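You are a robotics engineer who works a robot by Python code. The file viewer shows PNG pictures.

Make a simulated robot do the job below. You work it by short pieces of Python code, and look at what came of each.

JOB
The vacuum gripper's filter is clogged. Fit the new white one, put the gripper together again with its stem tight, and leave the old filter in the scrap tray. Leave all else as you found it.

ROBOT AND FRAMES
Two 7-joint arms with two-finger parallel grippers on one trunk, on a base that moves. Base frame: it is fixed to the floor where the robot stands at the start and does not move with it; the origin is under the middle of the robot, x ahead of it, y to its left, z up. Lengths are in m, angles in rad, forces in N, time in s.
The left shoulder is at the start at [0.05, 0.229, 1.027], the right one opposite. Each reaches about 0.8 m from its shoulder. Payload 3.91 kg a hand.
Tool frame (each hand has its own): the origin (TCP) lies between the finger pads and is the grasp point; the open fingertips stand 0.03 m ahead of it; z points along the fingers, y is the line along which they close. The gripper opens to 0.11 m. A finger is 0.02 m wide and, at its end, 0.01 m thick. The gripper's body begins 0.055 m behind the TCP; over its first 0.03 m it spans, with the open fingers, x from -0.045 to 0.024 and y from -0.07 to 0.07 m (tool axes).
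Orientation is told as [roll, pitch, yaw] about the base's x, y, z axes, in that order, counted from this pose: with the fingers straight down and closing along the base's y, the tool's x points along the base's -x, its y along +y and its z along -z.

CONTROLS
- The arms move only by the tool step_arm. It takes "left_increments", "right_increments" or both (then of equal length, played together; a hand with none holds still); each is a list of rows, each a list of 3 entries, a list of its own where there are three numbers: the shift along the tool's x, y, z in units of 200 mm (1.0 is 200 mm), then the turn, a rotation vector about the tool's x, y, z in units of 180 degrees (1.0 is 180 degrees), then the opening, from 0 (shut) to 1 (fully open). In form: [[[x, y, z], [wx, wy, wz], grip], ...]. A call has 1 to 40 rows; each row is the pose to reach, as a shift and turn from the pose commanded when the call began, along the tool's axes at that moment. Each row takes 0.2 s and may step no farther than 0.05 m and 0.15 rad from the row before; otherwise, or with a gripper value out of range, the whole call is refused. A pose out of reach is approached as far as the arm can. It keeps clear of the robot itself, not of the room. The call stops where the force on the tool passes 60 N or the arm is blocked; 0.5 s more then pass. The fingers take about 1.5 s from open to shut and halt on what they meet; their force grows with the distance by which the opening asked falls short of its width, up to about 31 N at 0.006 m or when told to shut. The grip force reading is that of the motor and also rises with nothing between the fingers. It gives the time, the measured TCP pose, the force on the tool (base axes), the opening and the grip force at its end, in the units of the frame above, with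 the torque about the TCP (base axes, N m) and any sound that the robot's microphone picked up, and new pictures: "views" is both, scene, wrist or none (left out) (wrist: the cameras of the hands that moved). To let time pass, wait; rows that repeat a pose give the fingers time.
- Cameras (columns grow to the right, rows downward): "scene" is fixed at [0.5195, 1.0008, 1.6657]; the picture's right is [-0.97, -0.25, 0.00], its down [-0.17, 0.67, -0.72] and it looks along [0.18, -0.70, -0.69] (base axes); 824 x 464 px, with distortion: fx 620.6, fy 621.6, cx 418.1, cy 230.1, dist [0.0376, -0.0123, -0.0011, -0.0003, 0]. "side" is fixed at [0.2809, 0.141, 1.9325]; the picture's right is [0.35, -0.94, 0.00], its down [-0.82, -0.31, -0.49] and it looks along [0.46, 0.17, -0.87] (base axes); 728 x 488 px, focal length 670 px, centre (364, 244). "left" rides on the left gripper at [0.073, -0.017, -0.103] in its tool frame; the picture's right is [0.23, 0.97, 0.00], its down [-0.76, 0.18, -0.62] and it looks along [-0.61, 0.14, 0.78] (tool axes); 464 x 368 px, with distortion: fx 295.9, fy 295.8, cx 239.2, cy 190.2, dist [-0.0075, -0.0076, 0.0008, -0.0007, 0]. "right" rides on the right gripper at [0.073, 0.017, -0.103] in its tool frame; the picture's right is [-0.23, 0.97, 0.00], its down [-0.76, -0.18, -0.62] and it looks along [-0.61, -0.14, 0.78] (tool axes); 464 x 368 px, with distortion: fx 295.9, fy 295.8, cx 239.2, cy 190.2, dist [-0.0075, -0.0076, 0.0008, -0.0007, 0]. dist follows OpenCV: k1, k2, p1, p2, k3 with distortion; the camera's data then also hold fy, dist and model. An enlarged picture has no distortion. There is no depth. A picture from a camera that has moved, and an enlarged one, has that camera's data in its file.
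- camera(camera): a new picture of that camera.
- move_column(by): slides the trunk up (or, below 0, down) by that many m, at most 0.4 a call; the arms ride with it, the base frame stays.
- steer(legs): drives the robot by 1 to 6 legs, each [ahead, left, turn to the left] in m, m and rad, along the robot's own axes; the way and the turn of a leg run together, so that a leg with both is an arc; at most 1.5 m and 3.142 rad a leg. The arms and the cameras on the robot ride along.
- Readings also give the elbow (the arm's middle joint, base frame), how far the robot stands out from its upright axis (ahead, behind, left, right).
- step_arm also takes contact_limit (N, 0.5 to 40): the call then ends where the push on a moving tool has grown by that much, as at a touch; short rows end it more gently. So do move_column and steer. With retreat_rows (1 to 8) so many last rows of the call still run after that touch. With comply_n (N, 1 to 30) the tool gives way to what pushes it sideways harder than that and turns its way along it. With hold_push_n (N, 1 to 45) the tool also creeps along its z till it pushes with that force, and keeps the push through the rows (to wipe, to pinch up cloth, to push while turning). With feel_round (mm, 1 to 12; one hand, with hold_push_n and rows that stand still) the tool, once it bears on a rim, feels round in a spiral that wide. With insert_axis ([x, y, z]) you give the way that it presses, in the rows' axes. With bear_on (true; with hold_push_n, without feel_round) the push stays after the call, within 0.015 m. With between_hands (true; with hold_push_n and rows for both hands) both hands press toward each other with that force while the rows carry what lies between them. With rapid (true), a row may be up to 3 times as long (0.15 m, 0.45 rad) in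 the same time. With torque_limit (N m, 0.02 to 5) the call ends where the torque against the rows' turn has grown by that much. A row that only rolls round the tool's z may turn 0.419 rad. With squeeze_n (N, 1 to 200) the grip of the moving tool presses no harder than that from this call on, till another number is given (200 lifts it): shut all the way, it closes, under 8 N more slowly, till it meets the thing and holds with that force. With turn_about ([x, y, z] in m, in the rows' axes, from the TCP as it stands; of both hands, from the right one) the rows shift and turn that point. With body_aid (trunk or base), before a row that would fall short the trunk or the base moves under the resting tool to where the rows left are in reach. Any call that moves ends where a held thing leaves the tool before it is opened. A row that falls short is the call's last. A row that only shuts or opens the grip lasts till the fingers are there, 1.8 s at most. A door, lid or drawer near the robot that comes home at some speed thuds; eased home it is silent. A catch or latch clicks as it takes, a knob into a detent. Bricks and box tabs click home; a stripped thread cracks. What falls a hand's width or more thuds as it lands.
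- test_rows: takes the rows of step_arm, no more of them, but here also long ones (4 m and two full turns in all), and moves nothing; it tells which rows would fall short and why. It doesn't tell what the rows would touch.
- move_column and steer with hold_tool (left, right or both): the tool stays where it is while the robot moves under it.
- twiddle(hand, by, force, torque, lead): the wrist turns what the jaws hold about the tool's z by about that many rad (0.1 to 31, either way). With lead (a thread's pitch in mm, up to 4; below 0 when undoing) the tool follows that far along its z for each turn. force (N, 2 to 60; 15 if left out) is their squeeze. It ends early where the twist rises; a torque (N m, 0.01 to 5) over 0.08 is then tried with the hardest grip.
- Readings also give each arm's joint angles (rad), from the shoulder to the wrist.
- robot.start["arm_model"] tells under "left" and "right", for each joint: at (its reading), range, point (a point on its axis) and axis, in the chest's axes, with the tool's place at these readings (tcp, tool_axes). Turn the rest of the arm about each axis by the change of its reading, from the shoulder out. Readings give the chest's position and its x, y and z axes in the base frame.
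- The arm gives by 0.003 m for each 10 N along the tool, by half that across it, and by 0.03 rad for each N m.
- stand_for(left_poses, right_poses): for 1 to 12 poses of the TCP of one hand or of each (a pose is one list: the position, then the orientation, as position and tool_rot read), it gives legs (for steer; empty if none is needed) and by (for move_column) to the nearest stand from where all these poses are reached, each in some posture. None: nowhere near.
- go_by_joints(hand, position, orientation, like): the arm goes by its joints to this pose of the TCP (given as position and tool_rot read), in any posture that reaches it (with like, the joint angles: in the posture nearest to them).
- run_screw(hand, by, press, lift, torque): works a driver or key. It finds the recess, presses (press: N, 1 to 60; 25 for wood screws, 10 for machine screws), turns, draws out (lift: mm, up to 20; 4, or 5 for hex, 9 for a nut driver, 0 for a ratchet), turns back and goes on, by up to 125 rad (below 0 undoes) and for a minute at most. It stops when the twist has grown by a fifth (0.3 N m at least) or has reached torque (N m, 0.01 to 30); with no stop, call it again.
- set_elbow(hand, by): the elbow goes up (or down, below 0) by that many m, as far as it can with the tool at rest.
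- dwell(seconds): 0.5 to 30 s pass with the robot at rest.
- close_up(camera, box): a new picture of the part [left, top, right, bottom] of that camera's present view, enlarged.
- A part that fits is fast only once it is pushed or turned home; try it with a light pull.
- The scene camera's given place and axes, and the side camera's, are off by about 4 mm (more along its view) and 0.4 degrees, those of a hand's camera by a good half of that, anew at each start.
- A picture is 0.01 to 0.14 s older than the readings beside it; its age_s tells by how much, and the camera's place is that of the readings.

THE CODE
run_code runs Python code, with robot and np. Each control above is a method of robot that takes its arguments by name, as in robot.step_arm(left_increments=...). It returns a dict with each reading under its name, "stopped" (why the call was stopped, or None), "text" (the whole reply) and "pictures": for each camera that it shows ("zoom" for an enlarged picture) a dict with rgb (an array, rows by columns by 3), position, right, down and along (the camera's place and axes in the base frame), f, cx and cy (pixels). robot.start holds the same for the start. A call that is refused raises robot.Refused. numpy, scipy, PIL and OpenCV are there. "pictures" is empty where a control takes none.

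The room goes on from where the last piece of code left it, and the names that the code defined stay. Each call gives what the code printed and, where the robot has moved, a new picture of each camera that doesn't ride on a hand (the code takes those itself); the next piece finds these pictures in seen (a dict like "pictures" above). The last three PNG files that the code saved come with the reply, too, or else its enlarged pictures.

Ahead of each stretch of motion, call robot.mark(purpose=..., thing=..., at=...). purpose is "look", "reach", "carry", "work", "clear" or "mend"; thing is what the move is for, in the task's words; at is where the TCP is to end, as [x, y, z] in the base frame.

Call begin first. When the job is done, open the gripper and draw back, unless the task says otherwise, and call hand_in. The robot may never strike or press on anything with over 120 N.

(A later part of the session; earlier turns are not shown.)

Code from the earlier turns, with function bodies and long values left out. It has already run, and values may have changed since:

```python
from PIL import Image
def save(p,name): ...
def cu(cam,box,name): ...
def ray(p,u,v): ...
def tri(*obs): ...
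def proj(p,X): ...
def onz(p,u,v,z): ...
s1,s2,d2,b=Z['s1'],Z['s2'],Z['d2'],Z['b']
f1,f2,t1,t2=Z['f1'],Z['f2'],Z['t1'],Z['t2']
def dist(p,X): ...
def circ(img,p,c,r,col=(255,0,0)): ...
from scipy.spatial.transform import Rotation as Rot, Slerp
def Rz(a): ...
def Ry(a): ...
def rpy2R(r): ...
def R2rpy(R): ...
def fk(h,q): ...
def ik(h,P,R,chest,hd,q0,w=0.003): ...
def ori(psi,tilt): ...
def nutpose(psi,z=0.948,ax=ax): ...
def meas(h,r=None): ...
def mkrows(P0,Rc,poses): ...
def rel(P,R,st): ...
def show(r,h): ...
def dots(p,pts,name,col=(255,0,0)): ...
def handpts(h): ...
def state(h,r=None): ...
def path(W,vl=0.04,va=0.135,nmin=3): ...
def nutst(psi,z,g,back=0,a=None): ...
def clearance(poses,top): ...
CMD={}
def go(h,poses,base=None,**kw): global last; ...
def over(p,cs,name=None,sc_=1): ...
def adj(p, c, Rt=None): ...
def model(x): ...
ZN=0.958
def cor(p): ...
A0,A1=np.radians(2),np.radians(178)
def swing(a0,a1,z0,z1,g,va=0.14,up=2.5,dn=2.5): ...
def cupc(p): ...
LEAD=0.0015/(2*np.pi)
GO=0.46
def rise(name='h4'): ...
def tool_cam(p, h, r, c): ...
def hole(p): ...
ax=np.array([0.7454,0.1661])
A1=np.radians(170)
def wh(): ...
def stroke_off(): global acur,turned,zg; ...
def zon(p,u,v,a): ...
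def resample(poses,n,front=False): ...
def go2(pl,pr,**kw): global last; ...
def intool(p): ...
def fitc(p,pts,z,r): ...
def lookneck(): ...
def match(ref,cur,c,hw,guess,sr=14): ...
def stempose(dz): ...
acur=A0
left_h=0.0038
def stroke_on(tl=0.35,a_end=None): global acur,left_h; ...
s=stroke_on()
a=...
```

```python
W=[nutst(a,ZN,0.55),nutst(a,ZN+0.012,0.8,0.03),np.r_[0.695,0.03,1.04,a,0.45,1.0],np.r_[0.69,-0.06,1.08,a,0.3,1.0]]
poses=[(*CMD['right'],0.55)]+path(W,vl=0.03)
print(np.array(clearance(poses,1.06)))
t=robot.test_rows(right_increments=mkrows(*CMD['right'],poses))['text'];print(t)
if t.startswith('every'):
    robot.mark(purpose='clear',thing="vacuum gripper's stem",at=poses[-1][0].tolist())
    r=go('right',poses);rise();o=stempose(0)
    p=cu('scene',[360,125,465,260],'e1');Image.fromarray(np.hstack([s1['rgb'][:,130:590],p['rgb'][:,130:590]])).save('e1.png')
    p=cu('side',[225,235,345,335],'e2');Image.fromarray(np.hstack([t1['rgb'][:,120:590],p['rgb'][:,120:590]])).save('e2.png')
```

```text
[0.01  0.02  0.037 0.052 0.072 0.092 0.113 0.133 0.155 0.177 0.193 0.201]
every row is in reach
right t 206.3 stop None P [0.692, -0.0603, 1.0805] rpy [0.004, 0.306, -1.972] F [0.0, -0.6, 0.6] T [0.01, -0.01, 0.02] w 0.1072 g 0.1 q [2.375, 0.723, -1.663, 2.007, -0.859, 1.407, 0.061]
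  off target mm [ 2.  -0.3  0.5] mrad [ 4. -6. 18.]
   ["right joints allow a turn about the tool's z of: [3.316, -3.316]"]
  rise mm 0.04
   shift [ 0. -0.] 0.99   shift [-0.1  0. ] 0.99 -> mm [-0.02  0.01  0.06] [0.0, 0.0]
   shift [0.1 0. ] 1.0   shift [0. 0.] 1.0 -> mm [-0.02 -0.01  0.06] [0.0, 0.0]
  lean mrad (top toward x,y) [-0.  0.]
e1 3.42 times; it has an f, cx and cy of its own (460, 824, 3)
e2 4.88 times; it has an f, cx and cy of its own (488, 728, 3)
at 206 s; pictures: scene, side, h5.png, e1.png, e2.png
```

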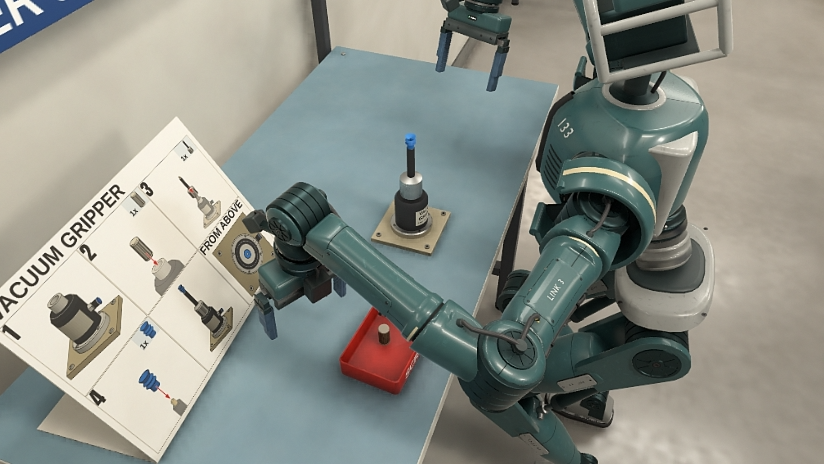

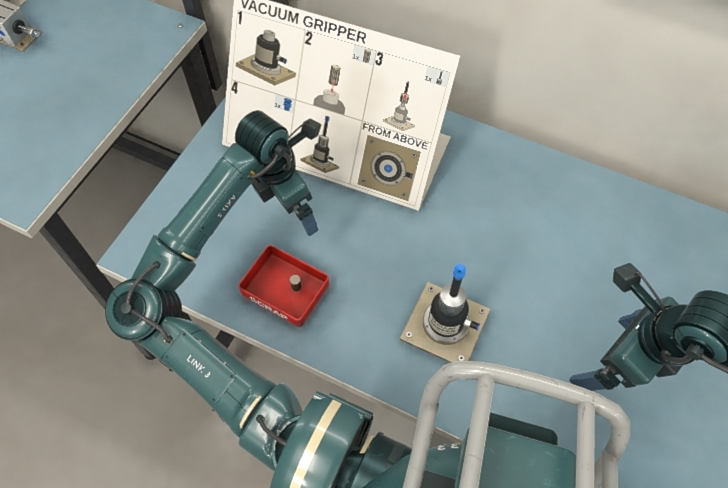

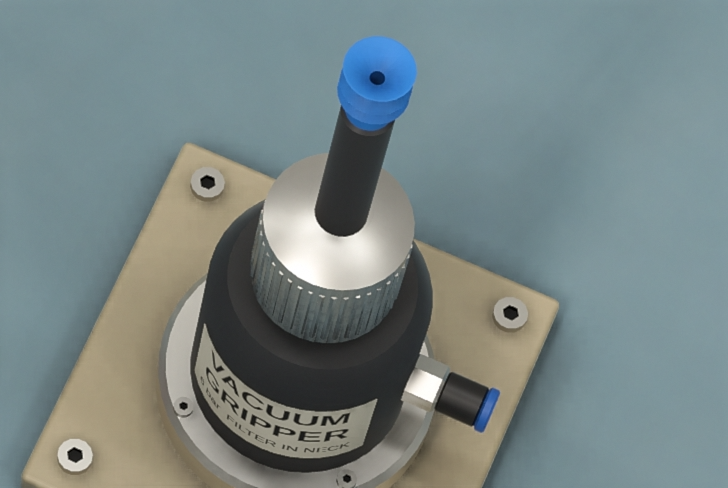

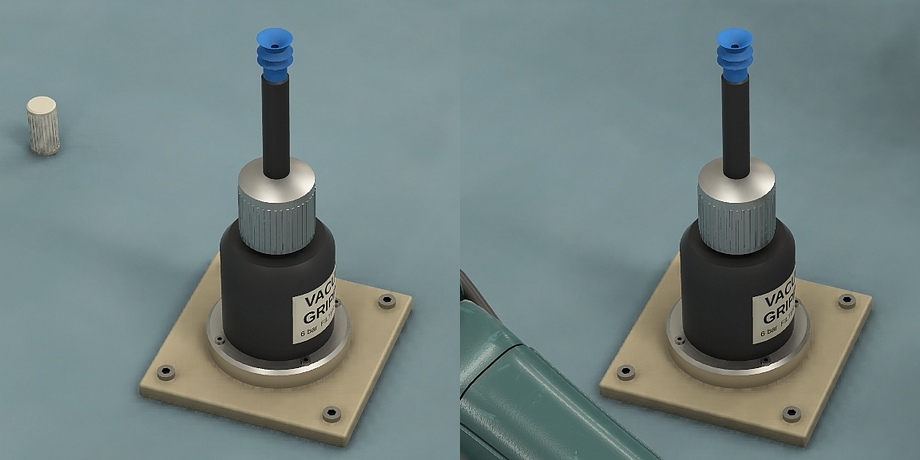

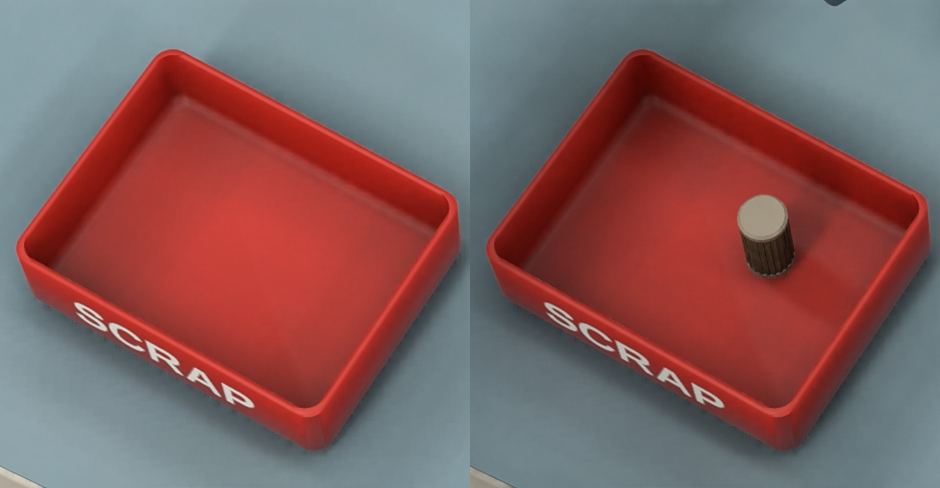

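Request:
hand_in()

```text
Handed in.
```

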